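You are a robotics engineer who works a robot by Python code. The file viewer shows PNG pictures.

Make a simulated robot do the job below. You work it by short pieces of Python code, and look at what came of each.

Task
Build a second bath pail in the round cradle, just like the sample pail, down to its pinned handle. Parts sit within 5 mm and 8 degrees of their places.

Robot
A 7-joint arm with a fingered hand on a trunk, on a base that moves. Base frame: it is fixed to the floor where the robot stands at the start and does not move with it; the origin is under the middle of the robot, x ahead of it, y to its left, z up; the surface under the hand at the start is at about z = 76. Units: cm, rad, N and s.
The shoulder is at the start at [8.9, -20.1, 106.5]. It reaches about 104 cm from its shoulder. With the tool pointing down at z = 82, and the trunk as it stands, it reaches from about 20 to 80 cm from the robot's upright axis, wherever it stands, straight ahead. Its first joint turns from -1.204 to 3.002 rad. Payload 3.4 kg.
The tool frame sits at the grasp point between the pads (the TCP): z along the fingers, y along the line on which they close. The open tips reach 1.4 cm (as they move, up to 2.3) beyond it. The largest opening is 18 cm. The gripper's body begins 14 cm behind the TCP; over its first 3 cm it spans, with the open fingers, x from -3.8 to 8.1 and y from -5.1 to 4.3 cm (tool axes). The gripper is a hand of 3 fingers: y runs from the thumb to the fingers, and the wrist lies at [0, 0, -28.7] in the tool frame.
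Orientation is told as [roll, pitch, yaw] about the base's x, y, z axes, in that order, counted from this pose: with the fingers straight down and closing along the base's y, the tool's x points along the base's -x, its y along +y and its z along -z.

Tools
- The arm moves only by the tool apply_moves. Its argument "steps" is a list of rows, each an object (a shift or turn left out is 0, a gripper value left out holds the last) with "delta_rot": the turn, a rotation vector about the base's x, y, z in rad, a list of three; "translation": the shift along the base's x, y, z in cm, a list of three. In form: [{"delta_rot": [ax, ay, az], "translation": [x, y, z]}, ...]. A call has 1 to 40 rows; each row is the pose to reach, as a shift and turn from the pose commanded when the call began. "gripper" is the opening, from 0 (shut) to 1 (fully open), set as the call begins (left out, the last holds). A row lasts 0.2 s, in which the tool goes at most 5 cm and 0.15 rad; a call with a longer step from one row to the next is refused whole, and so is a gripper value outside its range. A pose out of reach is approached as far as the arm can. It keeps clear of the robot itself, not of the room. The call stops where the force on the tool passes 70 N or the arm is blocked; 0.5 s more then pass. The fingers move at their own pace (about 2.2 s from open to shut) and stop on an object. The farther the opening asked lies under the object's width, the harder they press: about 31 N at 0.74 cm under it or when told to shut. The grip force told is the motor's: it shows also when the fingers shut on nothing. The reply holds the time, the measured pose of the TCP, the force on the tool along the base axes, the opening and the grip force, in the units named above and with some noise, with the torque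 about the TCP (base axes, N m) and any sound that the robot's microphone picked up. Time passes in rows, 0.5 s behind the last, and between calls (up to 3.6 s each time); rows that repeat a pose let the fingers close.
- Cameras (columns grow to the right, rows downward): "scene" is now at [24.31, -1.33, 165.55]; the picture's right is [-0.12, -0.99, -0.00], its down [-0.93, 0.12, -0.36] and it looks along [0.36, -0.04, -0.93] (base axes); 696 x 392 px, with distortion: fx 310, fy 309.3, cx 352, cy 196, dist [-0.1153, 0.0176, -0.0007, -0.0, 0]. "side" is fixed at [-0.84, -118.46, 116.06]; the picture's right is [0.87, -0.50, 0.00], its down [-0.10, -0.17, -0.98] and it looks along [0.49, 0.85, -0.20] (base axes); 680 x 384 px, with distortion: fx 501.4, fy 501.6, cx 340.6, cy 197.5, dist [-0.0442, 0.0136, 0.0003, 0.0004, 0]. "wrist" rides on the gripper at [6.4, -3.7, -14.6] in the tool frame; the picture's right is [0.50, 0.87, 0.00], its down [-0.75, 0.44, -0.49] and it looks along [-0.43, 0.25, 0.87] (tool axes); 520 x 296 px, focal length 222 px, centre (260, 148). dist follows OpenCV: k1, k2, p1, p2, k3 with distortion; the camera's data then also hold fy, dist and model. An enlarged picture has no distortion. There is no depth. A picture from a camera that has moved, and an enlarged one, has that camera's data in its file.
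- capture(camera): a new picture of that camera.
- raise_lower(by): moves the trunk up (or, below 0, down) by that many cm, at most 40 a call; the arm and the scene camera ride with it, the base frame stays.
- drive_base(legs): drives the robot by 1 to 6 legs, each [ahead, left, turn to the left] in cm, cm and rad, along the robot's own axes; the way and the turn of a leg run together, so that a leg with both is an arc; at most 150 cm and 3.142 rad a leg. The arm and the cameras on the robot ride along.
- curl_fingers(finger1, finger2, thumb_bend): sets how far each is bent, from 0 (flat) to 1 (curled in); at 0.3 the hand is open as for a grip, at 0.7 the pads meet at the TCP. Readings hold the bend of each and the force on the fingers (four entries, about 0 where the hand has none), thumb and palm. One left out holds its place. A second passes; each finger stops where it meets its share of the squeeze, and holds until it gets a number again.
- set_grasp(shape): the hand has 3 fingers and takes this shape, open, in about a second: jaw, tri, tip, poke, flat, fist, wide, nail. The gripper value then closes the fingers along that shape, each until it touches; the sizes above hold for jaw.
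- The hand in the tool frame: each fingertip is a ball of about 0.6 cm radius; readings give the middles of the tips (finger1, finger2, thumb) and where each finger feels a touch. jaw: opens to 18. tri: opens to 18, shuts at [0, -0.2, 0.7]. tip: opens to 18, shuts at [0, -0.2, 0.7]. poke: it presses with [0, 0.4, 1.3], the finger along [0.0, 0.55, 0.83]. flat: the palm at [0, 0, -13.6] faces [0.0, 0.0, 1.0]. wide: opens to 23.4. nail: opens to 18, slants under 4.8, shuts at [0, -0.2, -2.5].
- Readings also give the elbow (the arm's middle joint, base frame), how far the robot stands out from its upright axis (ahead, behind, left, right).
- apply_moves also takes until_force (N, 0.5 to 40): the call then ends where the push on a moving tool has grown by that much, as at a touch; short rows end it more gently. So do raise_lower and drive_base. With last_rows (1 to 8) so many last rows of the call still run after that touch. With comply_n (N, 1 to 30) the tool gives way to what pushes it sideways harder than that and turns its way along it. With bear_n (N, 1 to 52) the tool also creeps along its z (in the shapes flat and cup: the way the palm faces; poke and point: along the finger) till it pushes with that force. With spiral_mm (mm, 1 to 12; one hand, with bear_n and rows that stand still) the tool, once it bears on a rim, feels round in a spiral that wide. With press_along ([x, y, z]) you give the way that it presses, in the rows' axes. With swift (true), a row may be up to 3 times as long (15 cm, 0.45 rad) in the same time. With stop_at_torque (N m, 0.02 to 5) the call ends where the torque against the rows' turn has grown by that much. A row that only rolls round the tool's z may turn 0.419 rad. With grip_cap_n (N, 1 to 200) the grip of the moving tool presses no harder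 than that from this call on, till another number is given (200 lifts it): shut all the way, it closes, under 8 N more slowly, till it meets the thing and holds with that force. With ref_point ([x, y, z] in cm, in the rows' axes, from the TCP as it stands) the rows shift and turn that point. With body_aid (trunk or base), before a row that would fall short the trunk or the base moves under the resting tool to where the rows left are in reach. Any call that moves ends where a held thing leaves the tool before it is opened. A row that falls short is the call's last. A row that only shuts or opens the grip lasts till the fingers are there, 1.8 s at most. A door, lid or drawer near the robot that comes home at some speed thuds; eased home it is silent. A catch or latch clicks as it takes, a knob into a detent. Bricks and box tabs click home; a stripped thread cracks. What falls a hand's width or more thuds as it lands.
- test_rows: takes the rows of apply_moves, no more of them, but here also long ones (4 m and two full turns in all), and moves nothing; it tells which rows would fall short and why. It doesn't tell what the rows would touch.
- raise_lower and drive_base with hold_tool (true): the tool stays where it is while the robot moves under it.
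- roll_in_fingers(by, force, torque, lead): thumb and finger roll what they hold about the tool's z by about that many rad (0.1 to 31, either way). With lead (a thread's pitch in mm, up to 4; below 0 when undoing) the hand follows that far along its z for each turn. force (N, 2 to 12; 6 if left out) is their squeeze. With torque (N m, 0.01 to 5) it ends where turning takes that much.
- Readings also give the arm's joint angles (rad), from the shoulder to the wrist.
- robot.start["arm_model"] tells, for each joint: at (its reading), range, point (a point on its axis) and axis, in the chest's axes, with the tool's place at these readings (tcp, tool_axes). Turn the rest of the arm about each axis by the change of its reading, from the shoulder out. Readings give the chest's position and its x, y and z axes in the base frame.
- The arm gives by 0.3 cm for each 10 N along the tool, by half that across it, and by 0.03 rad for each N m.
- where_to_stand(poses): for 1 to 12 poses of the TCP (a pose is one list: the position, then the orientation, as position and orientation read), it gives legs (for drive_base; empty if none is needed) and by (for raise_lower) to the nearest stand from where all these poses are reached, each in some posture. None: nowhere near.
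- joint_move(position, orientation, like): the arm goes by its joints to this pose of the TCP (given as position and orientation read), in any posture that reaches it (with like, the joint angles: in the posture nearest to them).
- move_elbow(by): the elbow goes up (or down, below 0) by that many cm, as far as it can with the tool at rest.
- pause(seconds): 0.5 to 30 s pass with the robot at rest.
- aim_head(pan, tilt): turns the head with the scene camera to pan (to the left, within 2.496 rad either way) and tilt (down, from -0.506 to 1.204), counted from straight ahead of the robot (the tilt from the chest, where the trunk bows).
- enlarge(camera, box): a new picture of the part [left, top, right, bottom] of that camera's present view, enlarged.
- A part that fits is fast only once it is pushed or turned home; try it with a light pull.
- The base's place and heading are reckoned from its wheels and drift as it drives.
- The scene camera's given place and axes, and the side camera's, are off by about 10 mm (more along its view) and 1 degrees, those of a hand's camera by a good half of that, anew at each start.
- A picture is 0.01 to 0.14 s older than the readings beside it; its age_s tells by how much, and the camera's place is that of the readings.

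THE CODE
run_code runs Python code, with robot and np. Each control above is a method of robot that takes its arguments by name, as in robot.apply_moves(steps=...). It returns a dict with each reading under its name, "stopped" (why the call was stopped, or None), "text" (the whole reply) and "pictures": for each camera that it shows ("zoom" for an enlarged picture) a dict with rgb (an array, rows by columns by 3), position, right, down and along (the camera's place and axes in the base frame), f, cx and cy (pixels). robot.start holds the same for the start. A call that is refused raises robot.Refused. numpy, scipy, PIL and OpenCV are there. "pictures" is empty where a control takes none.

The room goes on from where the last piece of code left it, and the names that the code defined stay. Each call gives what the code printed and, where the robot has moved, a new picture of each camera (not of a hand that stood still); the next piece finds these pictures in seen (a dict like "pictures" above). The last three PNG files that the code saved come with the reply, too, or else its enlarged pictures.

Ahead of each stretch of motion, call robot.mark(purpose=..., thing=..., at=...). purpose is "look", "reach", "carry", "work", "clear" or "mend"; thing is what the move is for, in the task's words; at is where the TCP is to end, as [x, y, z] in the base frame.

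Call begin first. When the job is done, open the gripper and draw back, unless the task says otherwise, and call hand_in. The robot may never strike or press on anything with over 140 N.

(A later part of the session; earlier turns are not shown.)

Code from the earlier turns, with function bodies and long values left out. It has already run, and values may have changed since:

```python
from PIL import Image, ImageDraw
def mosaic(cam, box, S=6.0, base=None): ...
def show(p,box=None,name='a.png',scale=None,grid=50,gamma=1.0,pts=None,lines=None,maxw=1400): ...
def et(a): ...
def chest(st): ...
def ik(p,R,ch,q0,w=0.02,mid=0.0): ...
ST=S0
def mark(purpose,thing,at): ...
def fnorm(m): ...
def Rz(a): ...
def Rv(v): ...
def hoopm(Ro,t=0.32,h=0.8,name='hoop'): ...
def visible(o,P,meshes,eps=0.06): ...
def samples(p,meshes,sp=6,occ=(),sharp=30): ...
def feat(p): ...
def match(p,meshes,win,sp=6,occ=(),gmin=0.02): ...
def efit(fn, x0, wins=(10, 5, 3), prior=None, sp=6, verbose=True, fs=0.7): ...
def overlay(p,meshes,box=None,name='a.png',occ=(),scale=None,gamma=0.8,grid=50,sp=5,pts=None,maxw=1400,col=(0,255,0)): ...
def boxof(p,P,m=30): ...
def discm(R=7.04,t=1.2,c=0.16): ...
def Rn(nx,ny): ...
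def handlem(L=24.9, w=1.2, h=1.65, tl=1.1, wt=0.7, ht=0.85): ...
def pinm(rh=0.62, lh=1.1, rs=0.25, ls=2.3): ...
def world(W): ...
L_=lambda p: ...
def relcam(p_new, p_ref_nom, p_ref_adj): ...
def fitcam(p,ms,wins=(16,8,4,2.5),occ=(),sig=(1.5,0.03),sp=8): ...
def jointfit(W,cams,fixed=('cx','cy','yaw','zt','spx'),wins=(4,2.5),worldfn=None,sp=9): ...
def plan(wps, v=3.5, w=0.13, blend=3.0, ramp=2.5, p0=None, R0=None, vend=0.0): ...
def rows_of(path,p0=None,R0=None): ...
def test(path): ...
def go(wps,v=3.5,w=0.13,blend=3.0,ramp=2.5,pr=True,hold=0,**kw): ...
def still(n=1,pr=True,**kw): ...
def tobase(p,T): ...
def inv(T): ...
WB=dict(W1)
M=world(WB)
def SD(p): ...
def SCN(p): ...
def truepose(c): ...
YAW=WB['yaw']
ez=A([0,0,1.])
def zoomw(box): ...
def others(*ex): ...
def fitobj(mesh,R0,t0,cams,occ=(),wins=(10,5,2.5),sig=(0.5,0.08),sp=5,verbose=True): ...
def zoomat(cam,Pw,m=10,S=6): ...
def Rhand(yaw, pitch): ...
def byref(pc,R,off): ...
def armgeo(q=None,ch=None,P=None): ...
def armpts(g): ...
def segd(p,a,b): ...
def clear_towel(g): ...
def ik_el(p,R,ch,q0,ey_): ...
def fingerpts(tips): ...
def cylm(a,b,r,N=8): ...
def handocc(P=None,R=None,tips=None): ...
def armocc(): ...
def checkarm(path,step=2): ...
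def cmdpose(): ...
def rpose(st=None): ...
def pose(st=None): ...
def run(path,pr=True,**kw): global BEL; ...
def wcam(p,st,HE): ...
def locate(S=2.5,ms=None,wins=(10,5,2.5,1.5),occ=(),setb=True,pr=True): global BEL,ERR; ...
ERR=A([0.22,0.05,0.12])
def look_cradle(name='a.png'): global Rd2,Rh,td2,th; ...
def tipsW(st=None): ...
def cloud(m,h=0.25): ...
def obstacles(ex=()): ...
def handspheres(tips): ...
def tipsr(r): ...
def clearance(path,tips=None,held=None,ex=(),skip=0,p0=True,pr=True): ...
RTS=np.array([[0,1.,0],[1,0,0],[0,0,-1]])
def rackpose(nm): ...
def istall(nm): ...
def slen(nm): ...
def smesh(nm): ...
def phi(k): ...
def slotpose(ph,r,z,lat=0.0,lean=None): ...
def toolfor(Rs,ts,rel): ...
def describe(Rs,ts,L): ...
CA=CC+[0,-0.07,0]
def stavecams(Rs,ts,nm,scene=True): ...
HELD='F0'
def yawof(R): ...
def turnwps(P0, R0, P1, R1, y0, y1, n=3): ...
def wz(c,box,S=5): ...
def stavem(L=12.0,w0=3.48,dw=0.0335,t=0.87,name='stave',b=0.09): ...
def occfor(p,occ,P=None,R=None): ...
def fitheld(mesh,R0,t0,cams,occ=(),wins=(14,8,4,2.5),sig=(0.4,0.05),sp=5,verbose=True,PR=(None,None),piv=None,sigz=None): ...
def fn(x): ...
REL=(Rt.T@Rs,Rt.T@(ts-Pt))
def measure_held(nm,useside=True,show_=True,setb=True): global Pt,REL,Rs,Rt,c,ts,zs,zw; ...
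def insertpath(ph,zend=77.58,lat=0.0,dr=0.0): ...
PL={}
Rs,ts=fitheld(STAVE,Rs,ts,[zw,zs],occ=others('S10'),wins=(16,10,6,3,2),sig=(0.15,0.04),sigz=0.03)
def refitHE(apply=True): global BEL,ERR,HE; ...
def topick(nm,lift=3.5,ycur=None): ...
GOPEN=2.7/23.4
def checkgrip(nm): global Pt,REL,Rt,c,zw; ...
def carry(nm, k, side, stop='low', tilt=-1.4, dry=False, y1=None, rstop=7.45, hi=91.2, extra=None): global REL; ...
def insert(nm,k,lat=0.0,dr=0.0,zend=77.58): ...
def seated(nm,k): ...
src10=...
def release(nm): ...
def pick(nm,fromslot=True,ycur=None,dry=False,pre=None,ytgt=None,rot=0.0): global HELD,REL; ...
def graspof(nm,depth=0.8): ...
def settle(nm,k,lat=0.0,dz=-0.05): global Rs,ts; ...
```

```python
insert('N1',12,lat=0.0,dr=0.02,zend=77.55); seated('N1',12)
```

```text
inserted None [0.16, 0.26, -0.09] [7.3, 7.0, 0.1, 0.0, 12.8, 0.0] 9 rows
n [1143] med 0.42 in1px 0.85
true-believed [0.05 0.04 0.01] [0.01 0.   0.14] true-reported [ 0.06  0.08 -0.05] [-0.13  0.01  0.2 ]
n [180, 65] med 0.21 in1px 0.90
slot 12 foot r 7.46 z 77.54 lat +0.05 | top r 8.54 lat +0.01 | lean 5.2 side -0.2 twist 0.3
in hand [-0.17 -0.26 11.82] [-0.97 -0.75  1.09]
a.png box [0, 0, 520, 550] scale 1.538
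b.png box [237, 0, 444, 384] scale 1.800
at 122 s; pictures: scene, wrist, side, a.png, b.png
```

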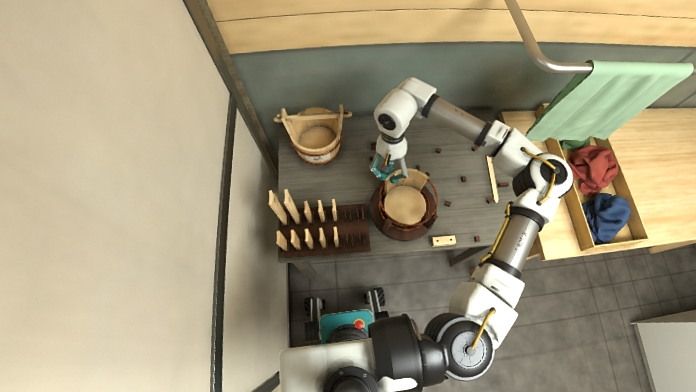

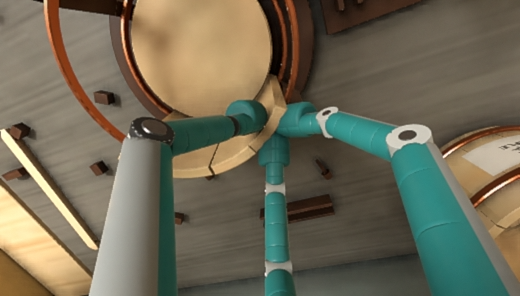

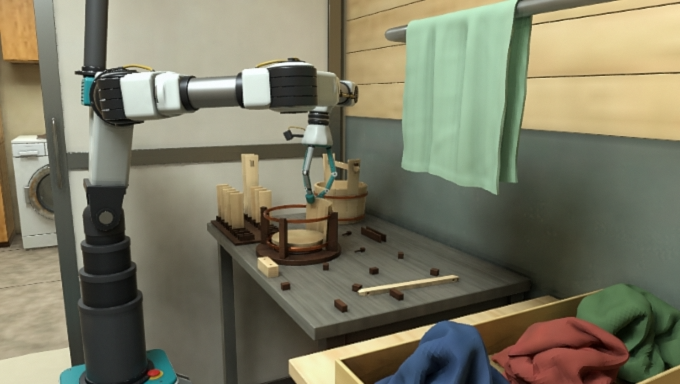

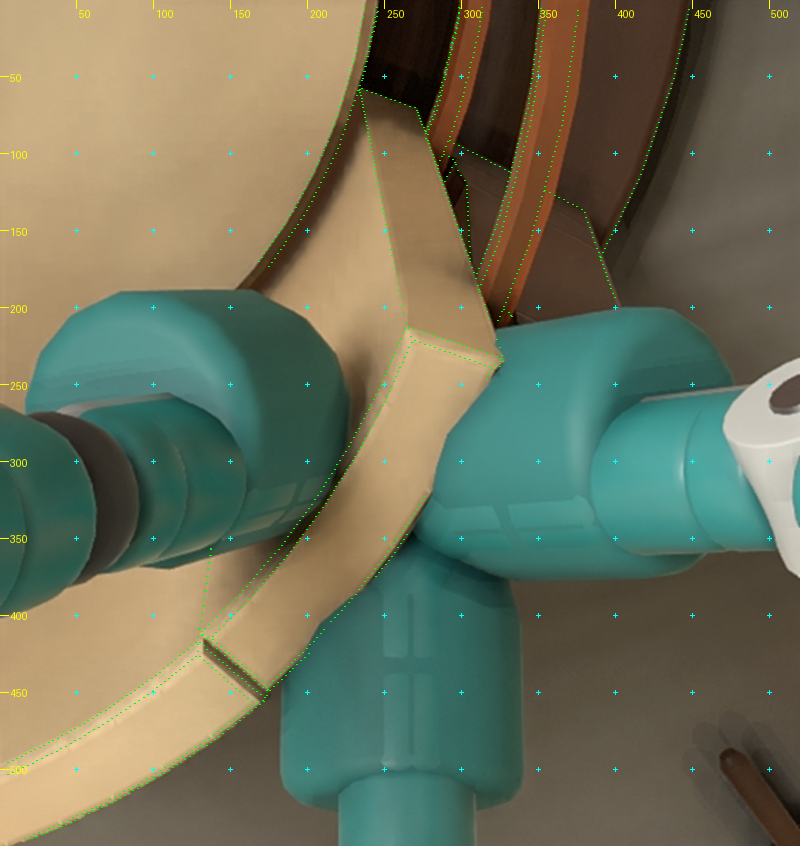

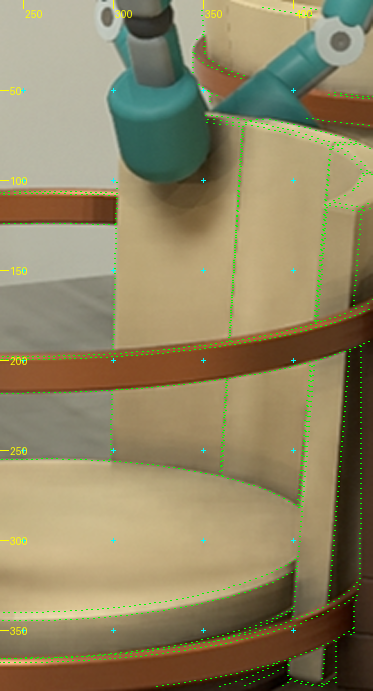

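```python
import inspect,types
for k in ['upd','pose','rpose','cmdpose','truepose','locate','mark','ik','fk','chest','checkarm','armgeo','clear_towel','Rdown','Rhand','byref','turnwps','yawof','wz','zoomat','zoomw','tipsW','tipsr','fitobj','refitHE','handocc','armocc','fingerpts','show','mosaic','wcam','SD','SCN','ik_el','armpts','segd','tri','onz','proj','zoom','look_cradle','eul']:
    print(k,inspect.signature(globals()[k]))
print(ST['text'] if 'text' in ST else ST)
print(robot.start['arm_model'])
print(ERR, list(M.keys()))
print(WB)
```

```text
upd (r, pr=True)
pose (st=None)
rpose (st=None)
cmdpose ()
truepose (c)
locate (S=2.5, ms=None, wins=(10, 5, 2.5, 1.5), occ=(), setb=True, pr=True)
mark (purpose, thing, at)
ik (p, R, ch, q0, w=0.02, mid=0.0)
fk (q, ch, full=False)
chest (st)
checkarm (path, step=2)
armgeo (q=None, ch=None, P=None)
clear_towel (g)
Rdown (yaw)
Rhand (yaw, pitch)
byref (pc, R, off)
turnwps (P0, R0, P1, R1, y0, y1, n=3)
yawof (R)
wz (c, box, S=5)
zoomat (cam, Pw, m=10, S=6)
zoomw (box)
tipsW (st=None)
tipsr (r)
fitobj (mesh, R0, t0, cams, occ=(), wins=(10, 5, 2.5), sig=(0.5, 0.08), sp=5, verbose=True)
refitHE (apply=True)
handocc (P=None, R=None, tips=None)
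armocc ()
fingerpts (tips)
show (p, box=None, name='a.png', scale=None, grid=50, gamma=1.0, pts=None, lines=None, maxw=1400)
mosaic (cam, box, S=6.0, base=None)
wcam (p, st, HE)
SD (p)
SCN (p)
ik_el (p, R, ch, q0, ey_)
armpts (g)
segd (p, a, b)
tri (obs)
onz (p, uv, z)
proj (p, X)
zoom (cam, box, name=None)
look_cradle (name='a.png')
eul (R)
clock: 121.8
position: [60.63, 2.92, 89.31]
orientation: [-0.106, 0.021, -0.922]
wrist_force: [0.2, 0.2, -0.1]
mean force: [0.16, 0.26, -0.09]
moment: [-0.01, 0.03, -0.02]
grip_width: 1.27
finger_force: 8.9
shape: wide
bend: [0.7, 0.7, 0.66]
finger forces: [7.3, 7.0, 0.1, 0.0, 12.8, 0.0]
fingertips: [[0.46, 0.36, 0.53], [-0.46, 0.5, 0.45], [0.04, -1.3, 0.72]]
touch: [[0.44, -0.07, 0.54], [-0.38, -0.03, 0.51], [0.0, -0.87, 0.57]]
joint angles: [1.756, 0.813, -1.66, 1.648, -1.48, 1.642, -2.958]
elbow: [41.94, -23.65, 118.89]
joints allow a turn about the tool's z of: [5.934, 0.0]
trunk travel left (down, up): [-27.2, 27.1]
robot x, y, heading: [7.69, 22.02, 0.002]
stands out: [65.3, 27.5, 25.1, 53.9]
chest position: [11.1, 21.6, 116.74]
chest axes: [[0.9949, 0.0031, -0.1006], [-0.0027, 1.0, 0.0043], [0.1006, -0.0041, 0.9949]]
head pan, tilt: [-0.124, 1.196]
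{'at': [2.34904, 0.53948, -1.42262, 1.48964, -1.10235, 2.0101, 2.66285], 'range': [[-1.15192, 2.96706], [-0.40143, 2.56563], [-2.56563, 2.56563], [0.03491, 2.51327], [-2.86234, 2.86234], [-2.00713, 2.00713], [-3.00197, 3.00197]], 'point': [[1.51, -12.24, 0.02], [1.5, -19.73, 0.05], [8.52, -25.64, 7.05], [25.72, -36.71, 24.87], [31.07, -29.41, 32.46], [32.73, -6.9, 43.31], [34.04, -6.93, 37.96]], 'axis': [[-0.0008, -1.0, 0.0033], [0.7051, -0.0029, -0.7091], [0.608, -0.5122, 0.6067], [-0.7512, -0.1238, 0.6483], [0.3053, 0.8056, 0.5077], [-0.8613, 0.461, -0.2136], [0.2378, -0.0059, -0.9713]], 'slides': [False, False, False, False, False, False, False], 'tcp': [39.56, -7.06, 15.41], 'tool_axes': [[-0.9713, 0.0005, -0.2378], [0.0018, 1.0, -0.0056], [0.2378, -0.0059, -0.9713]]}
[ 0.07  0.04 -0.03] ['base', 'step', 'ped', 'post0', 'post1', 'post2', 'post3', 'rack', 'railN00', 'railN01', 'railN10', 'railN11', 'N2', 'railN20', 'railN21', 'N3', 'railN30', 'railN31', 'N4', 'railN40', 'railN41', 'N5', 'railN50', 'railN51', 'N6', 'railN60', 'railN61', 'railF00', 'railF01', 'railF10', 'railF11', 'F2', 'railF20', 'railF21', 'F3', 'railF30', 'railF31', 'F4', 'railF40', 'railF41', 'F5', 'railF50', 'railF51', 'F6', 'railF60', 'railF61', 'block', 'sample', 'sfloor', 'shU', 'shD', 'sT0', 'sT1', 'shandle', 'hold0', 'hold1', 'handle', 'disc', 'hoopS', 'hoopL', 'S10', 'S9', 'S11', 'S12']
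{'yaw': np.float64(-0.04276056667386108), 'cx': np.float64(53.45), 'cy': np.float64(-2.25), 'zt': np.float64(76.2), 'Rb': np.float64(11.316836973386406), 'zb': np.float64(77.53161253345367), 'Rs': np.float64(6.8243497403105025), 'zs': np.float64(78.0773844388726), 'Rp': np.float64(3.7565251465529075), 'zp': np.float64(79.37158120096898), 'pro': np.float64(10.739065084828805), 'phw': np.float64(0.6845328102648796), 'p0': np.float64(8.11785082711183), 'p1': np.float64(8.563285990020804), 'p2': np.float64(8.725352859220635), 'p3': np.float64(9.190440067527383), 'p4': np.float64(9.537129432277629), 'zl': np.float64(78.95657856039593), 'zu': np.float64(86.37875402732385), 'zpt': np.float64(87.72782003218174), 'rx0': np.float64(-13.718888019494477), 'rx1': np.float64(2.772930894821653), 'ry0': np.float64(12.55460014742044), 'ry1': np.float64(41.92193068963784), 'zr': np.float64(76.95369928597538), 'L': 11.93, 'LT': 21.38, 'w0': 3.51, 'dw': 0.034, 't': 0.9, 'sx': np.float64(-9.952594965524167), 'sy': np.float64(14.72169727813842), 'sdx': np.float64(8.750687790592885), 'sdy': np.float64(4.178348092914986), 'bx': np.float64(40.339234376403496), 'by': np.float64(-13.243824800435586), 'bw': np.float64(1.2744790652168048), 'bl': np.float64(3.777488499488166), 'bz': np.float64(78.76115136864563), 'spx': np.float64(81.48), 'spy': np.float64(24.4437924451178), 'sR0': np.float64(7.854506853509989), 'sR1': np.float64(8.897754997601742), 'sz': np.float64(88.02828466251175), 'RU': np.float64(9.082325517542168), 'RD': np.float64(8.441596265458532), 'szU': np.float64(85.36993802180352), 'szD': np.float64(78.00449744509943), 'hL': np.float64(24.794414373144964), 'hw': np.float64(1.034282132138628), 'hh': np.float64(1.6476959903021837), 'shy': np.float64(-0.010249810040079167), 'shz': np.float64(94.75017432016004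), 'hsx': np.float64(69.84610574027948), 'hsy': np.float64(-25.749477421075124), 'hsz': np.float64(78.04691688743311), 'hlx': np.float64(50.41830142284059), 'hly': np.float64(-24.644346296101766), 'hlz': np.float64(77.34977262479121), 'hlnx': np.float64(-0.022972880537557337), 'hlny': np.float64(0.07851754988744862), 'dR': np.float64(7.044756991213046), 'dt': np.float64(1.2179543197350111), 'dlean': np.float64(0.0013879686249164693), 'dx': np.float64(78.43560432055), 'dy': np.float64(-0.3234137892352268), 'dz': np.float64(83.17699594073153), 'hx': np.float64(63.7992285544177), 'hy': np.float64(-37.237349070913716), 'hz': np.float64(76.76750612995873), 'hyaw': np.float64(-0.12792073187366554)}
at 122 s; pictures: none, as the robot has not moved
```

```python
sc=mosaic('scene',[0,0,696,392],S=2); show(sc,name='a.png',grid=0) if False else None
Image.fromarray(sc['rgb']).save('a.png')
sd=mosaic('side',[0,0,680,384],S=2); Image.fromarray(sd['rgb']).save('b.png')
wr=mosaic('wrist',[0,0,520,296],S=2.5); Image.fromarray(wr['rgb']).save('c.png')
```

```text
at 122 s; pictures: a.png, b.png, c.png
```

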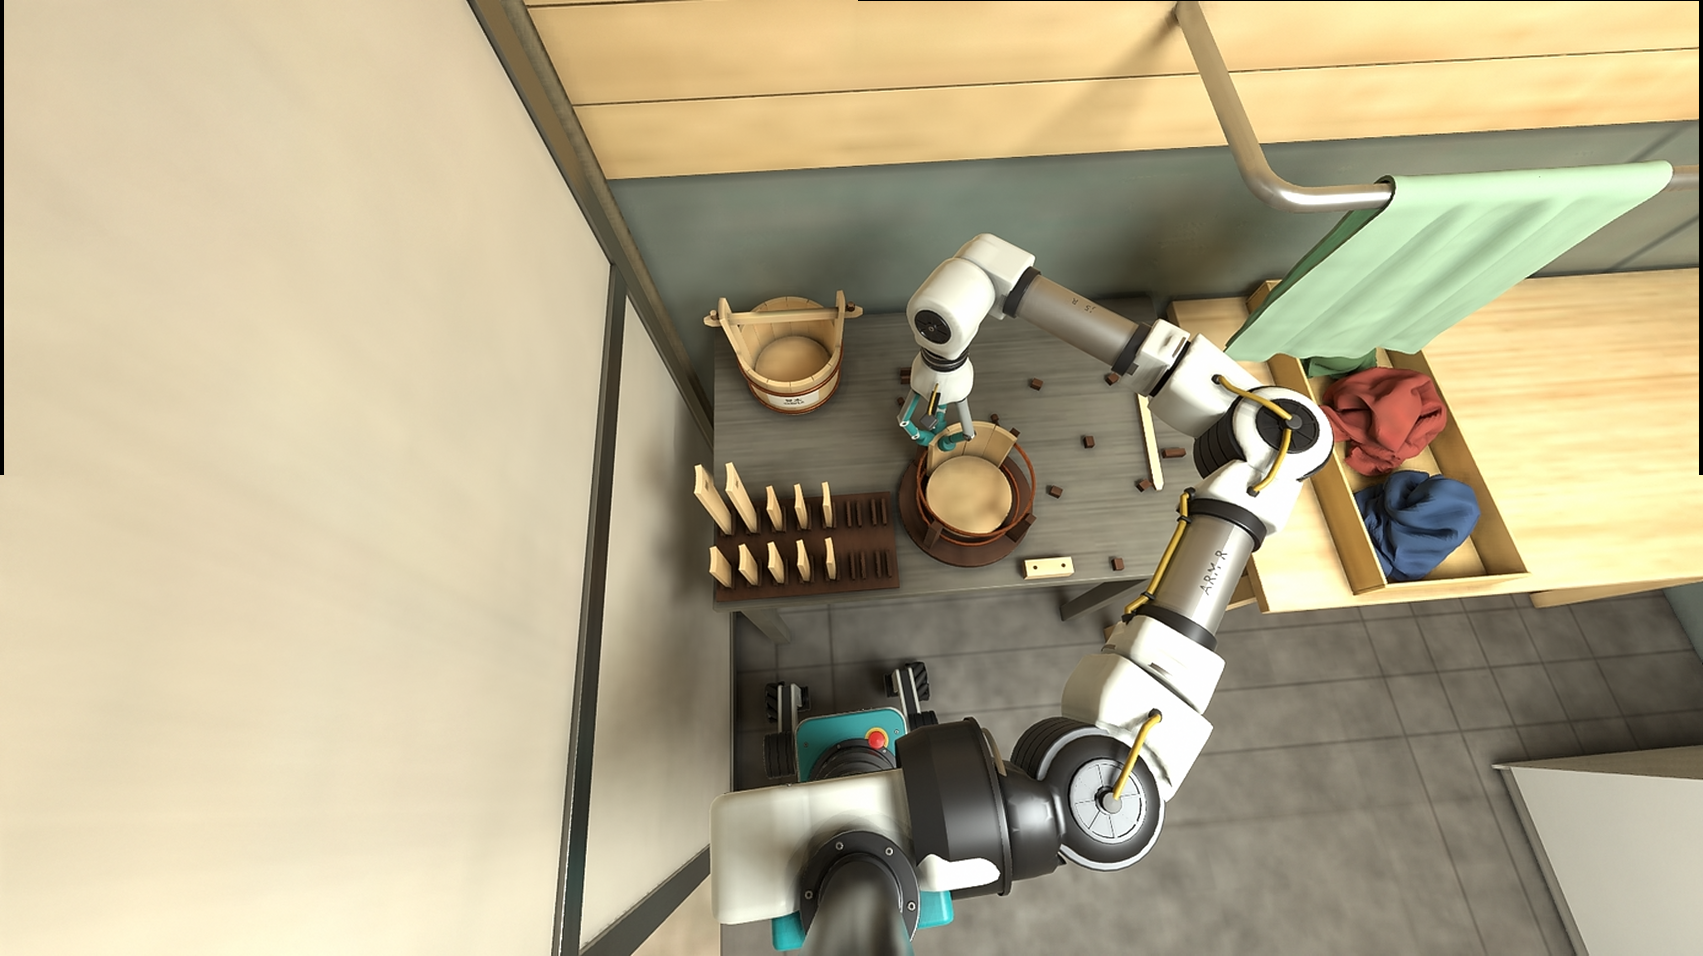

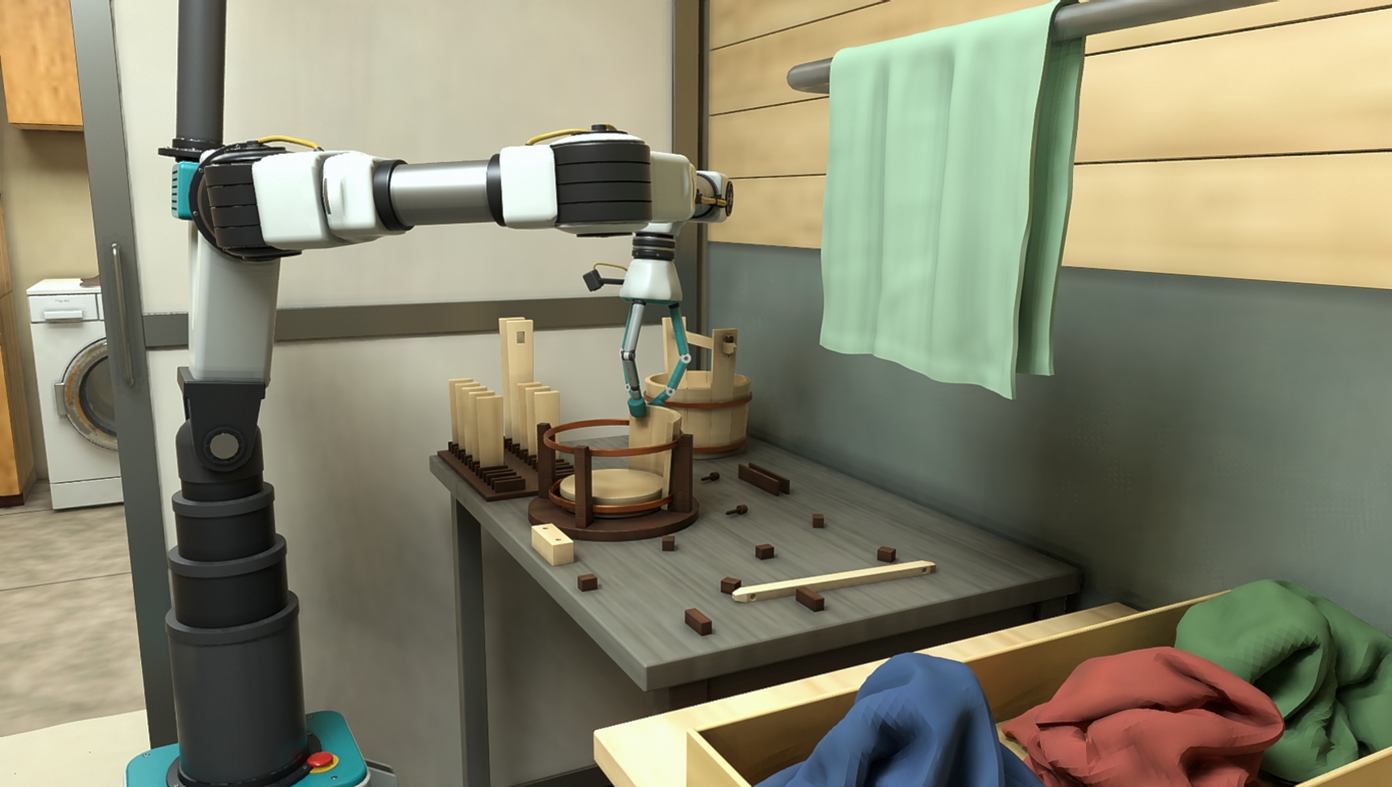

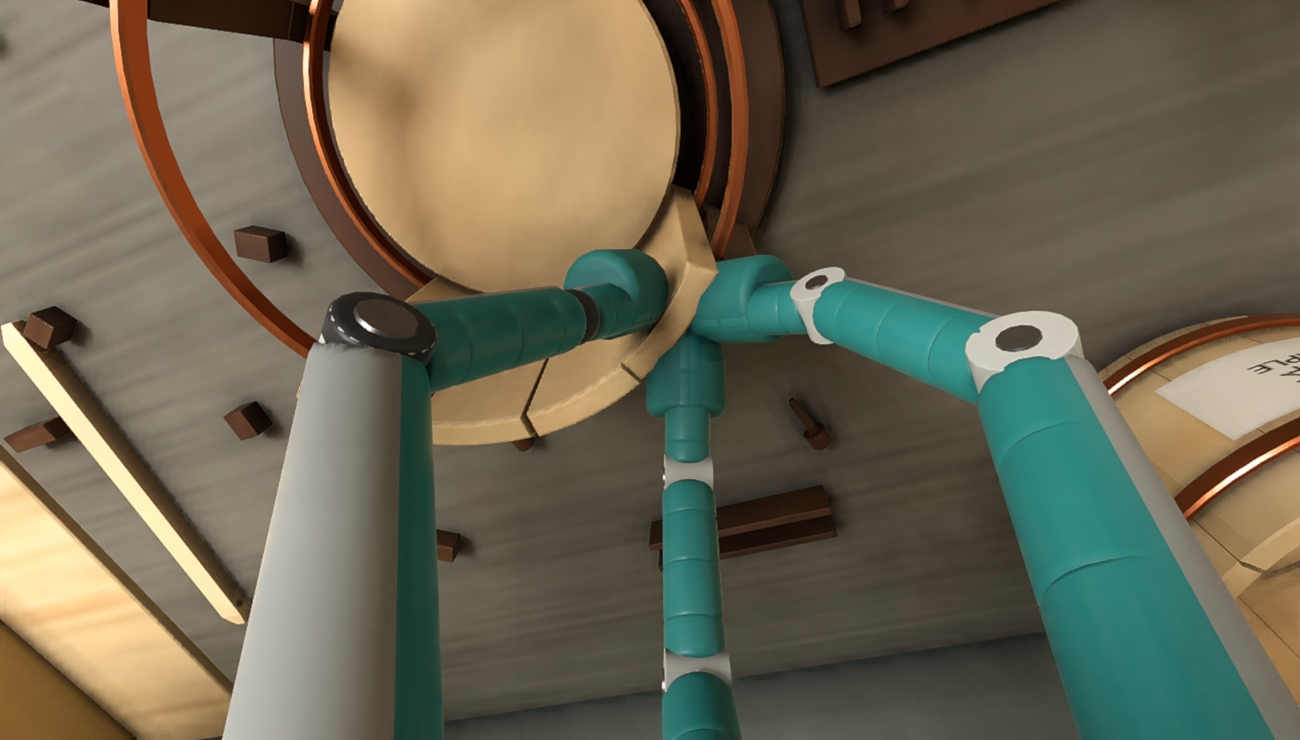

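```python
def qchain(path,q=None,w=0.3,ch=None):
    q=np.array(ST['joint angles']) if q is None else q; out=[]
    for p,R_ in path:
        q,e=ik(p,R_,ch or chest(ST),q,w=w); out.append((q.copy(),e))
    return out
P,R=pose(); GP,GR=graspof('F2'); print(GP,REL)
path=plan(turnwps(P+[0,0,5],R,GP,GR,np.radians(306),YAW+np.pi,3))
qq=qchain(path); print(qq[-1]); q0=qq[-1][0]
for k,yy in ((13,-1),(13,0),(8,0),(6,0),(5,0),(1,0),(2,0),(3,0),(4,0),(7,0),(0,0)):
    ph=phi(k); y1=ph-np.pi/2+yy*2*np.pi
    rel=(REL[0],REL[1]+([0,0,9.45] if k in(0,7) else [0,0,0]))
    Pa,Ra=toolfor(*slotpose(ph,7.0,91.2,0),rel); Pb,Rb=toolfor(*slotpose(ph,7.41,77.55,0),rel)
    pa=plan(turnwps(GP+[0,0,15],GR,Pa,Ra,YAW+np.pi,y1,4),p0=GP,R0=GR); pb=plan([(Pb,Rb)],p0=Pa,R0=Ra)
    qa=qchain(pa,q0); qb=qchain(pb,qa[-1][0]); print(k,round(np.degrees(y1)),Pa,qa[-1],qb[-1])
```

```text
[53.22 20.48 88.7 ] (array([[-0.02,  1.  ,  0.01],
       [ 1.  ,  0.02, -0.02],
       [-0.02,  0.01, -1.  ]]), array([-0.17, -0.26, 11.82]))
(array([ 1.8 ,  0.52, -1.71,  1.84, -1.48,  1.47, -0.22]), np.float64(0.00018576009415496807))
13 -28 [ 57.44   5.17 102.93] (array([ 2.26,  0.73, -2.01,  1.7 , -1.16,  1.61,  2.9 ]), np.float64(0.00010952789159023073)) (array([ 2.07,  0.72, -2.1 ,  1.76, -1.31,  1.39,  2.97]), np.float64(5.40606738450956e-05))
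13 332 [ 57.44   5.17 102.93] (array([ 1.76,  0.72, -1.29,  1.83, -1.46,  1.99, -2.98]), np.float64(6.083838028064607)) (array([ 1.8 ,  0.75, -1.7 ,  1.9 , -1.57,  1.63, -2.98]), np.float64(5.727621275174186))
8 203 [ 56.82 -10.11 102.93] (array([ 1.94,  1.18, -1.55,  1.67, -1.33,  1.81, -1.46]), np.float64(0.00017802391360995491)) (array([ 1.74,  1.24, -1.65,  1.74, -1.45,  1.54, -1.5 ]), np.float64(6.048028099595428e-05))
6 152 [ 49.46  -9.81 102.93] (array([ 2.03,  1.37, -1.57,  1.98, -1.33,  1.77, -0.45]), np.float64(9.132399850016437e-05)) (array([ 1.84,  1.45, -1.72,  2.06, -1.51,  1.48, -0.48]), np.float64(8.019008931610839e-05))
5 126 [ 46.61  -7.34 102.93] (array([ 2.09,  1.37, -1.59,  2.12, -1.32,  1.76,  0.13]), np.float64(7.24964541301887e-05)) (array([ 1.88,  1.46, -1.76,  2.21, -1.56,  1.48,  0.11]), np.float64(9.063366157564313e-05))
1 23 [ 50.08   5.47 102.93] (array([ 2.26,  0.85, -1.87,  2.  , -1.23,  1.63,  2.24]), np.float64(0.00012585295544045925)) (array([ 2.06,  0.83, -1.99,  2.09, -1.47,  1.42,  2.34]), np.float64(7.737158410206526e-05))
2 49 [ 47.04   3.24 102.93] (array([ 2.24,  0.98, -1.79,  2.13, -1.27,  1.66,  1.83]), np.float64(0.00012404871709088526)) (array([ 2.03,  0.97, -1.93,  2.23, -1.54,  1.45,  1.92]), np.float64(9.044760418273802e-05))
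3 75 [ 45.26  -0.1  102.93] (array([ 2.2 ,  1.14, -1.71,  2.21, -1.29,  1.71,  1.32]), np.float64(0.0001041434430051154)) (array([ 1.98,  1.17, -1.86,  2.32, -1.59,  1.48,  1.39]), np.float64(9.796727091782532e-05))
4 100 [ 45.11  -3.87 102.93] (array([ 2.15,  1.29, -1.64,  2.2 , -1.31,  1.74,  0.74]), np.float64(8.497468543155042e-05)) (array([ 1.93,  1.35, -1.8 ,  2.31, -1.59,  1.49,  0.76]), np.float64(9.764254205976152e-05))
7 178 [ 52.94 -11.78 112.33] (array([ 2.11,  1.22, -1.49,  1.68, -1.26,  1.97, -0.99]), np.float64(0.0001329905408794937)) (array([ 1.92,  1.35, -1.6 ,  1.85, -1.37,  1.7 , -1.02]), np.float64(7.717880633705034e-05))
0 -2 [ 53.96   7.14 112.33] (array([ 2.41,  0.7 , -1.94,  1.71, -1.05,  1.73,  2.52]), np.float64(0.00010012828876923684)) (array([ 2.25,  0.72, -2.03,  1.88, -1.22,  1.5 ,  2.62]), np.float64(7.067206369369339e-05))
at 122 s; pictures: none, as the robot has not moved
```

```python
release('N1')
ok=pick('F2')
print(ok)
if ok: print(carry('F2',13,+1,tilt=0.6,rstop=7.55,y1=phi(13)-np.pi/2-2*np.pi,dry=True))
```

```text
released 2.7 [0.0, 0.0, 0.0, 0.1, 0.0, 0.0] [0.32, -0.07, 0.13]
clearance hand (np.float64(0.41), 'F2', 21) held (9, '', 0) of 22 rows
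towel/rail clearance [14.28 11.84] end q [ 1.82  0.52 -1.74  1.84 -1.46  1.45 -0.22] elbow [ 47.3  -14.48 121.46]
at grasp None [0.4, -0.9, -0.3] [0.0, 0.1, 0.1, 0.0, 0.0, 0.0] [ 0.13 -0.12  0.02] [1.836, 0.518, -1.759, 1.857, -1.457, 1.433, -0.208]
grip 1.22 [6.8, 7.0, 0.0, 0.0, 11.7, 0.0] [[0.61, 0.57, 0.48], [-0.47, 0.58, 0.47], [-0.05, -1.06, 0.58]] [-0.25, 0.27, -0.05]
n [1317] med 0.41 in1px 0.85
true-believed [-0.1  -0.1  -0.07] [0.08 0.11 0.21] true-reported [-0.19  0.03 -0.09] [-0.04 -0.05  0.2 ]
expected in hand [ 0.04  0.   11.55]
True
clearance hand (np.float64(3.04), 'S12', 32) held (np.float64(0.16), 'hoopL', 32) of 33 rows
towel/rail clearance [17.4  12.67] end q [ 2.21  0.67 -2.21  1.77 -1.21  1.37  2.97] elbow [ 40.87 -19.86 131.7 ]
False
at 129 s; pictures: scene, wrist, side, 750_zoom.png, 751_zoom.png, 752_zoom.png
```

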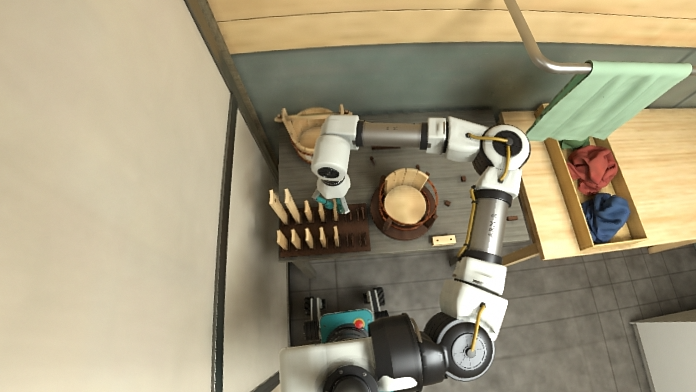

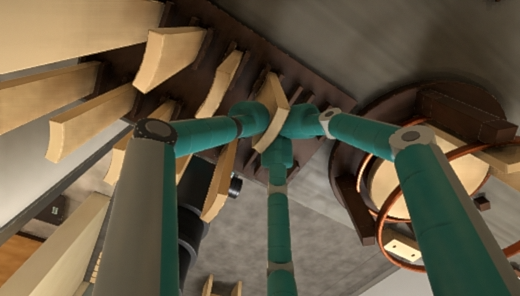

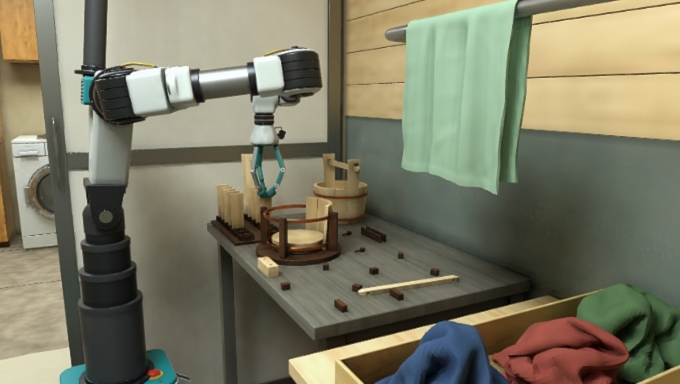

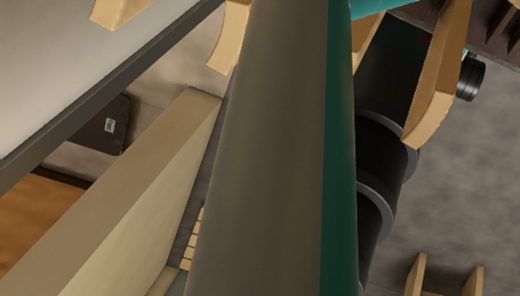

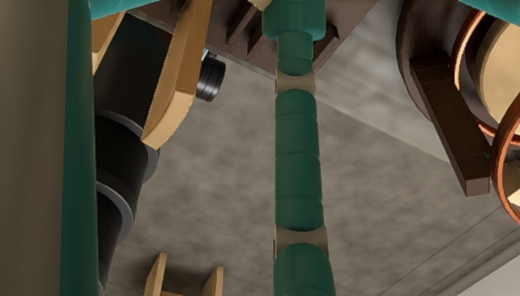

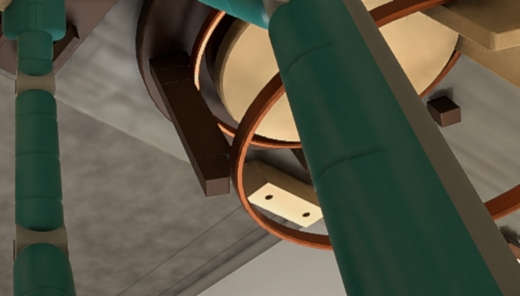

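```python
if carry('F2',13,+1,tilt=0.6,rstop=7.53,y1=phi(13)-np.pi/2-2*np.pi): measure_held('F2')
print(ST['joints allow a turn about the tool\'s z of'] if 'joints allow a turn about the tool\'s z of' in ST else '')
```

```text
clearance hand (np.float64(3.03), 'S12', 32) held (np.float64(0.18), 'hoopL', 32) of 33 rows
towel/rail clearance [17.4  12.67] end q [ 2.21  0.67 -2.21  1.77 -1.21  1.37  2.97] elbow [ 40.86 -19.87 131.7 ]
at stop None [-0.7, 0.3, -0.9] [7.1, 7.1, 0.0, 0.1, 13.3, 0.0] 1.24 [2.206, 0.675, -2.182, 1.777, -1.215, 1.384, 2.981]
n [1374] med 0.43 in1px 0.87
true-believed [ 0.17  0.03 -0.02] [0.24 0.05 0.29] true-reported [ 0.08 -0.01 -0.11] [-0.1  -0.02  0.17]
n [219, 194] med 0.37 in1px 0.82
slot 13 foot r 7.71 z 81.29 lat +0.45 | top r 8.77 lat +0.41 | lean 5.1 side -0.2 twist 0.8
in hand [ 0.05 -0.08 11.63] [-1.93 -0.25 -0.46]
a.png box [0, 0, 520, 550] scale 1.538
b.png box [241, 5, 446, 383] scale 1.800
[0.175, -5.934]
at 136 s; pictures: scene, wrist, side, a.png, b.png
```

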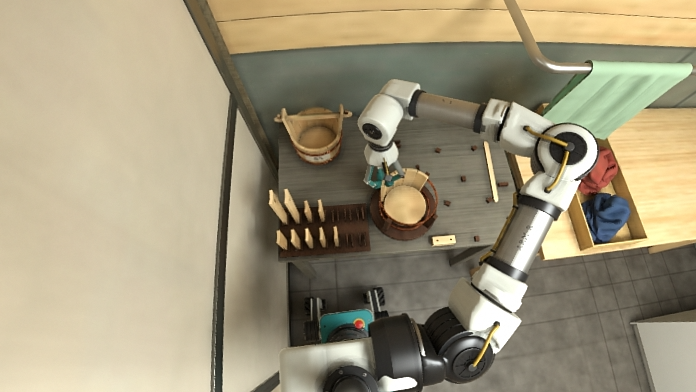

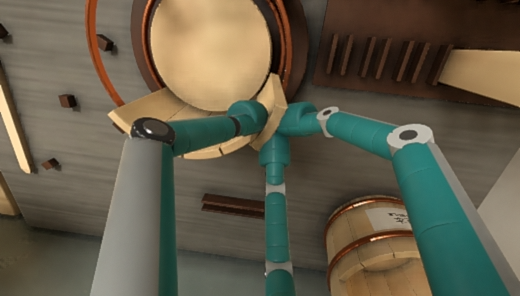

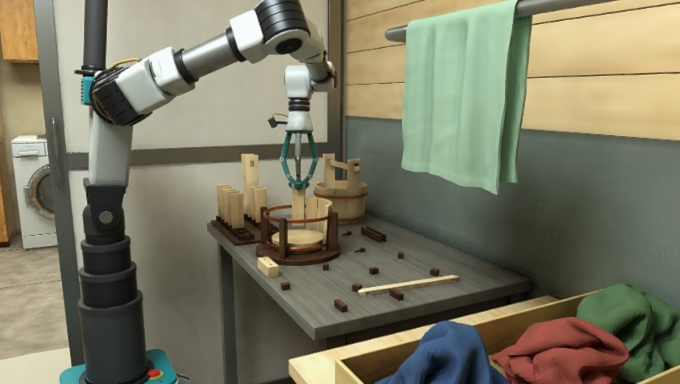

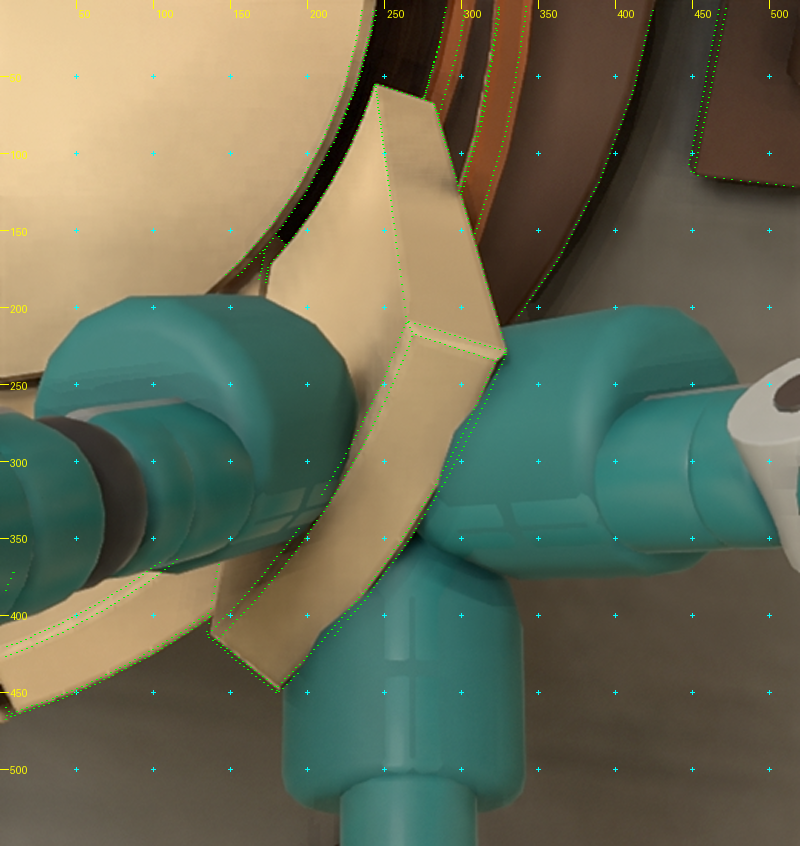

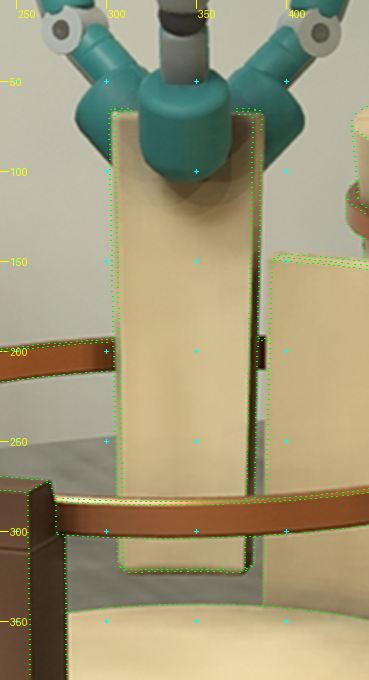

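```python
insert('F2',13,lat=-0.02,dr=0.0,zend=77.55); seated('F2',13)
```

```text
inserted None [0.31, 0.18, 0.73] [7.2, 7.1, 0.1, 0.0, 13.5, 0.0] 8 rows
n [1394] med 0.49 in1px 0.84
true-believed [-0.12  0.06  0.14] [ 0.07 -0.11 -0.15] true-reported [ 0.11  0.1  -0.13] [-0.09 -0.05  0.26]
n [192, 91] med 0.31 in1px 0.86
slot 13 foot r 7.48 z 77.59 lat +0.08 | top r 8.46 lat +0.10 | lean 4.7 side 0.1 twist -0.1
in hand [ 0.03 -0.02 11.72] [-2.1  -0.28 -0.47]
a.png box [0, 0, 520, 550] scale 1.538
b.png box [235, 2, 440, 379] scale 1.800
at 138 s; pictures: scene, wrist, side, a.png, b.png
```

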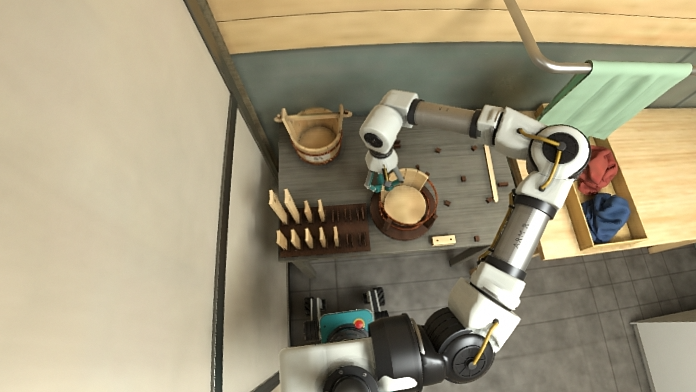

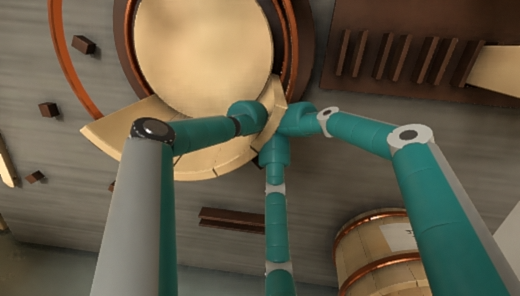

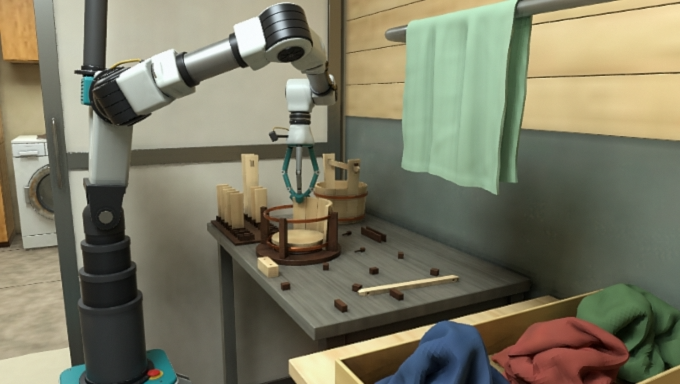

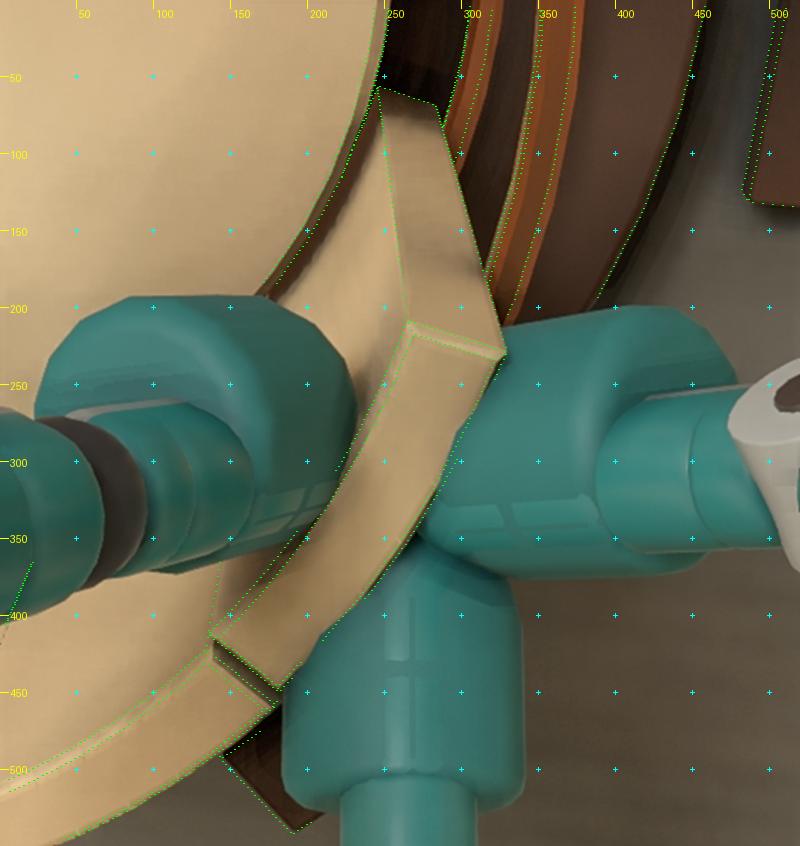

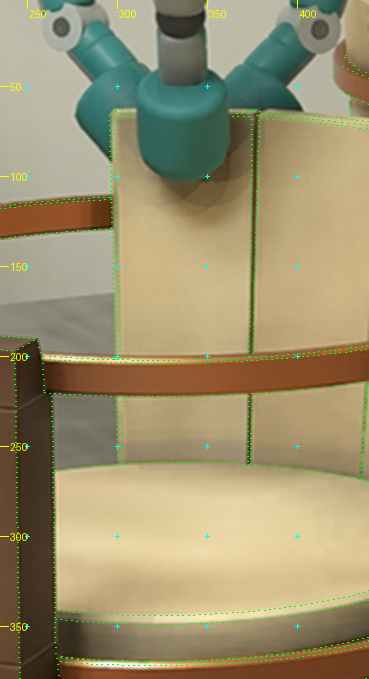

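```python
release('F2')
if pick('N2') and carry('N2',8,-1,tilt=0.6,rstop=7.5): measure_held('N2')
print({k:describe(v[1],v[2],slen(v[0])) for k,v in PL.items()})
```

```text
released 2.84 [0.0, 0.0, 0.1, 0.0, 0.1, 0.1] [0.11, -0.09, 0.77]
clearance hand (np.float64(0.41), 'N2', 31) held (9, '', 0) of 32 rows
towel/rail clearance [16.59 12.45] end q [ 1.91  0.51 -1.82  2.09 -1.44  1.36  0.02] elbow [ 47.07 -14.   124.61]
at grasp None [-0.6, 0.2, -0.3] [0.1, 0.1, 0.1, 0.0, 0.0, 0.1] [-0.12  0.16 -0.06] [1.915, 0.496, -1.812, 2.096, -1.44, 1.365, 0.045]
grip 1.14 [7.2, 7.3, 0.0, 0.0, 12.0, 0.1] [[0.56, 0.52, 0.51], [-0.53, 0.52, 0.61], [0.03, -1.0, 0.75]] [0.02, -0.05, 0.25]
n [784] med 0.43 in1px 0.85
true-believed [-0.12 -0.03  0.09] [-0.18  0.13 -0.4 ] true-reported [ 0.05 -0.15  0.05] [-0.01  0.01  0.22]
expected in hand [ 0.06  0.   11.7 ]
clearance hand (np.float64(3.14), 'S9', 19) held (np.float64(0.26), 'hoopL', 19) of 20 rows
towel/rail clearance [9.91 3.7 ] end q [ 1.87  1.25 -1.72  1.73 -1.38  1.59 -1.5 ] elbow [ 27.69 -33.5  119.43]
at stop None [0.1, -0.5, -0.2] [6.8, 7.5, 0.1, 0.0, 13.1, 0.1] 1.3 [1.792, 1.251, -1.644, 1.745, -1.396, 1.597, -1.477]
n [968] med 0.48 in1px 0.80
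true-believed [-0.01  0.19 -0.05] [0.26 0.07 0.16] true-reported [0.12 0.19 0.01] [-0.06  0.04  0.15]
n [203, 144] med 0.25 in1px 0.93
slot 8 foot r 7.31 z 81.34 lat -0.44 | top r 8.48 lat -0.47 | lean 5.6 side -0.1 twist 2.0
in hand [ 0.1  -0.07 11.72] [-1.87 -0.22 -1.82]
a.png box [0, 0, 520, 550] scale 1.538
b.png box [235, 0, 442, 385] scale 1.800
{10: 'slot 10 foot r 7.42 z 77.60 lat +0.02 | top r 8.51 lat +0.01 | lean 5.2 side -0.0 twist 0.3', 9: 'slot 9 foot r 7.39 z 77.62 lat -0.01 | top r 8.41 lat +0.03 | lean 4.9 side 0.2 twist -0.4', 11: 'slot 11 foot r 7.42 z 77.61 lat +0.14 | top r 8.55 lat +0.06 | lean 5.5 side -0.3 twist 0.2', 12: 'slot 12 foot r 7.46 z 77.54 lat +0.05 | top r 8.54 lat +0.01 | lean 5.2 side -0.2 twist 0.3', 13: 'slot 13 foot r 7.48 z 77.59 lat +0.08 | top r 8.46 lat +0.10 | lean 4.7 side 0.1 twist -0.1'}
at 152 s; pictures: scene, wrist, side, a.png, b.png
```

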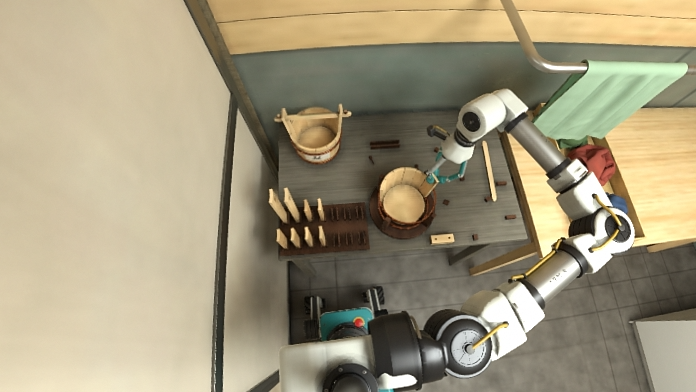

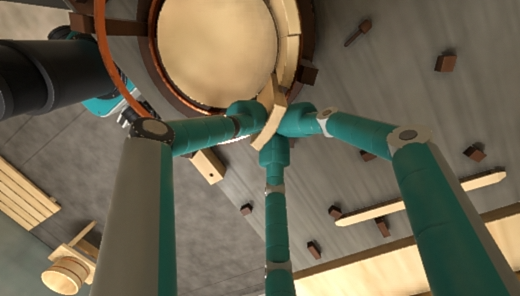

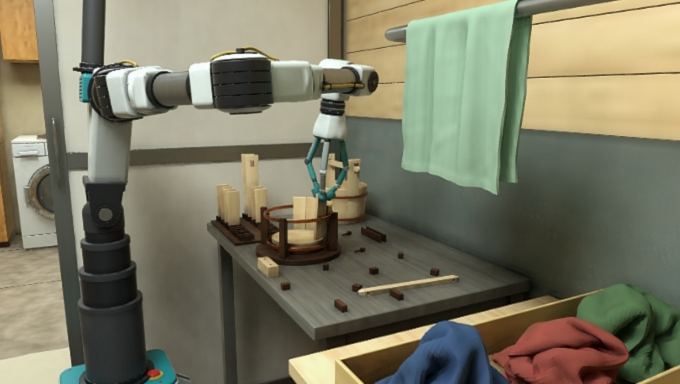

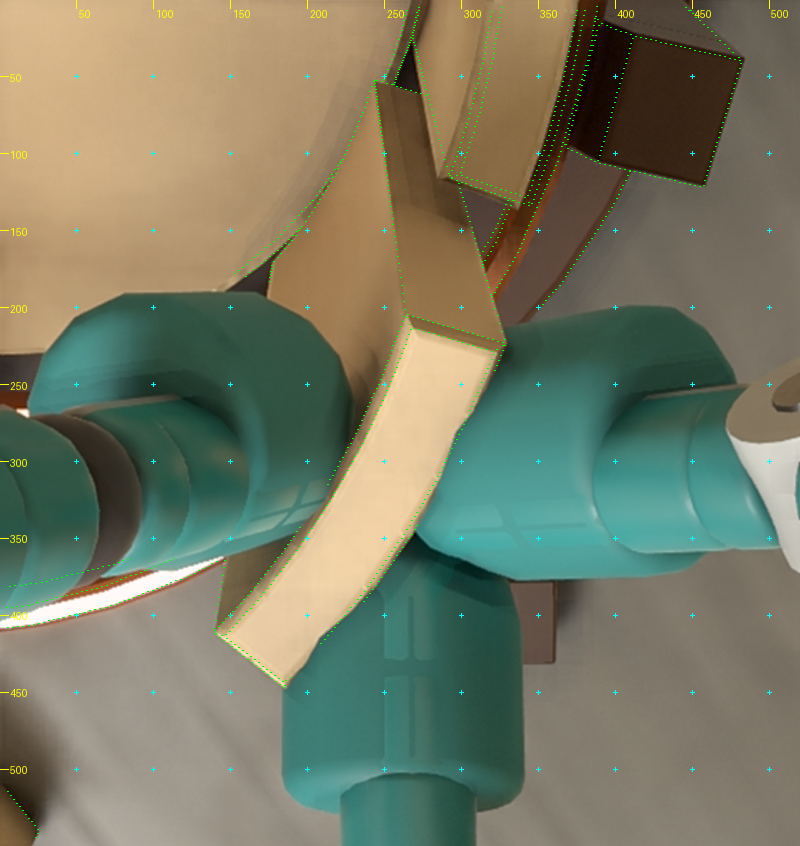

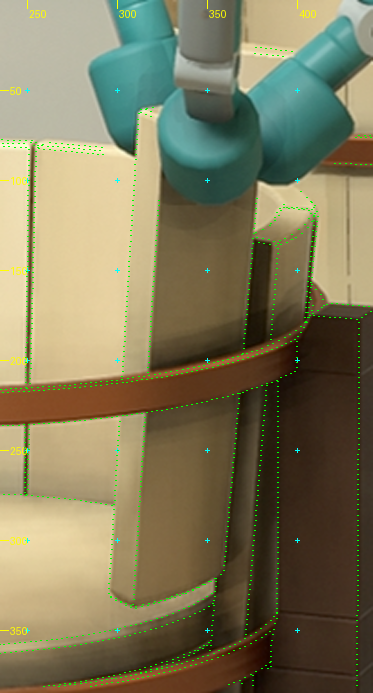

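```python
insert('N2',8,lat=0.0,dr=0.02,zend=77.55); seated('N2',8)
```

```text
inserted None [0.05, 0.0, 0.38] [6.9, 7.5, 0.1, 0.0, 13.4, 0.0] 9 rows
n [1138] med 0.48 in1px 0.76
true-believed [-0.01  0.04  0.08] [-0.24  0.08 -0.07] true-reported [ 0.14  0.1  -0.09] [-0.15 -0.17  0.12]
n [133, 130] med 0.30 in1px 0.92
slot 8 foot r 7.44 z 77.65 lat +0.01 | top r 8.42 lat +0.01 | lean 4.7 side 0.0 twist -0.2
in hand [ 0.13 -0.06 11.7 ] [-1.95 -0.08 -1.75]
a.png box [0, 0, 520, 550] scale 1.538
b.png box [237, 0, 443, 385] scale 1.800
at 155 s; pictures: scene, wrist, side, a.png, b.png
```

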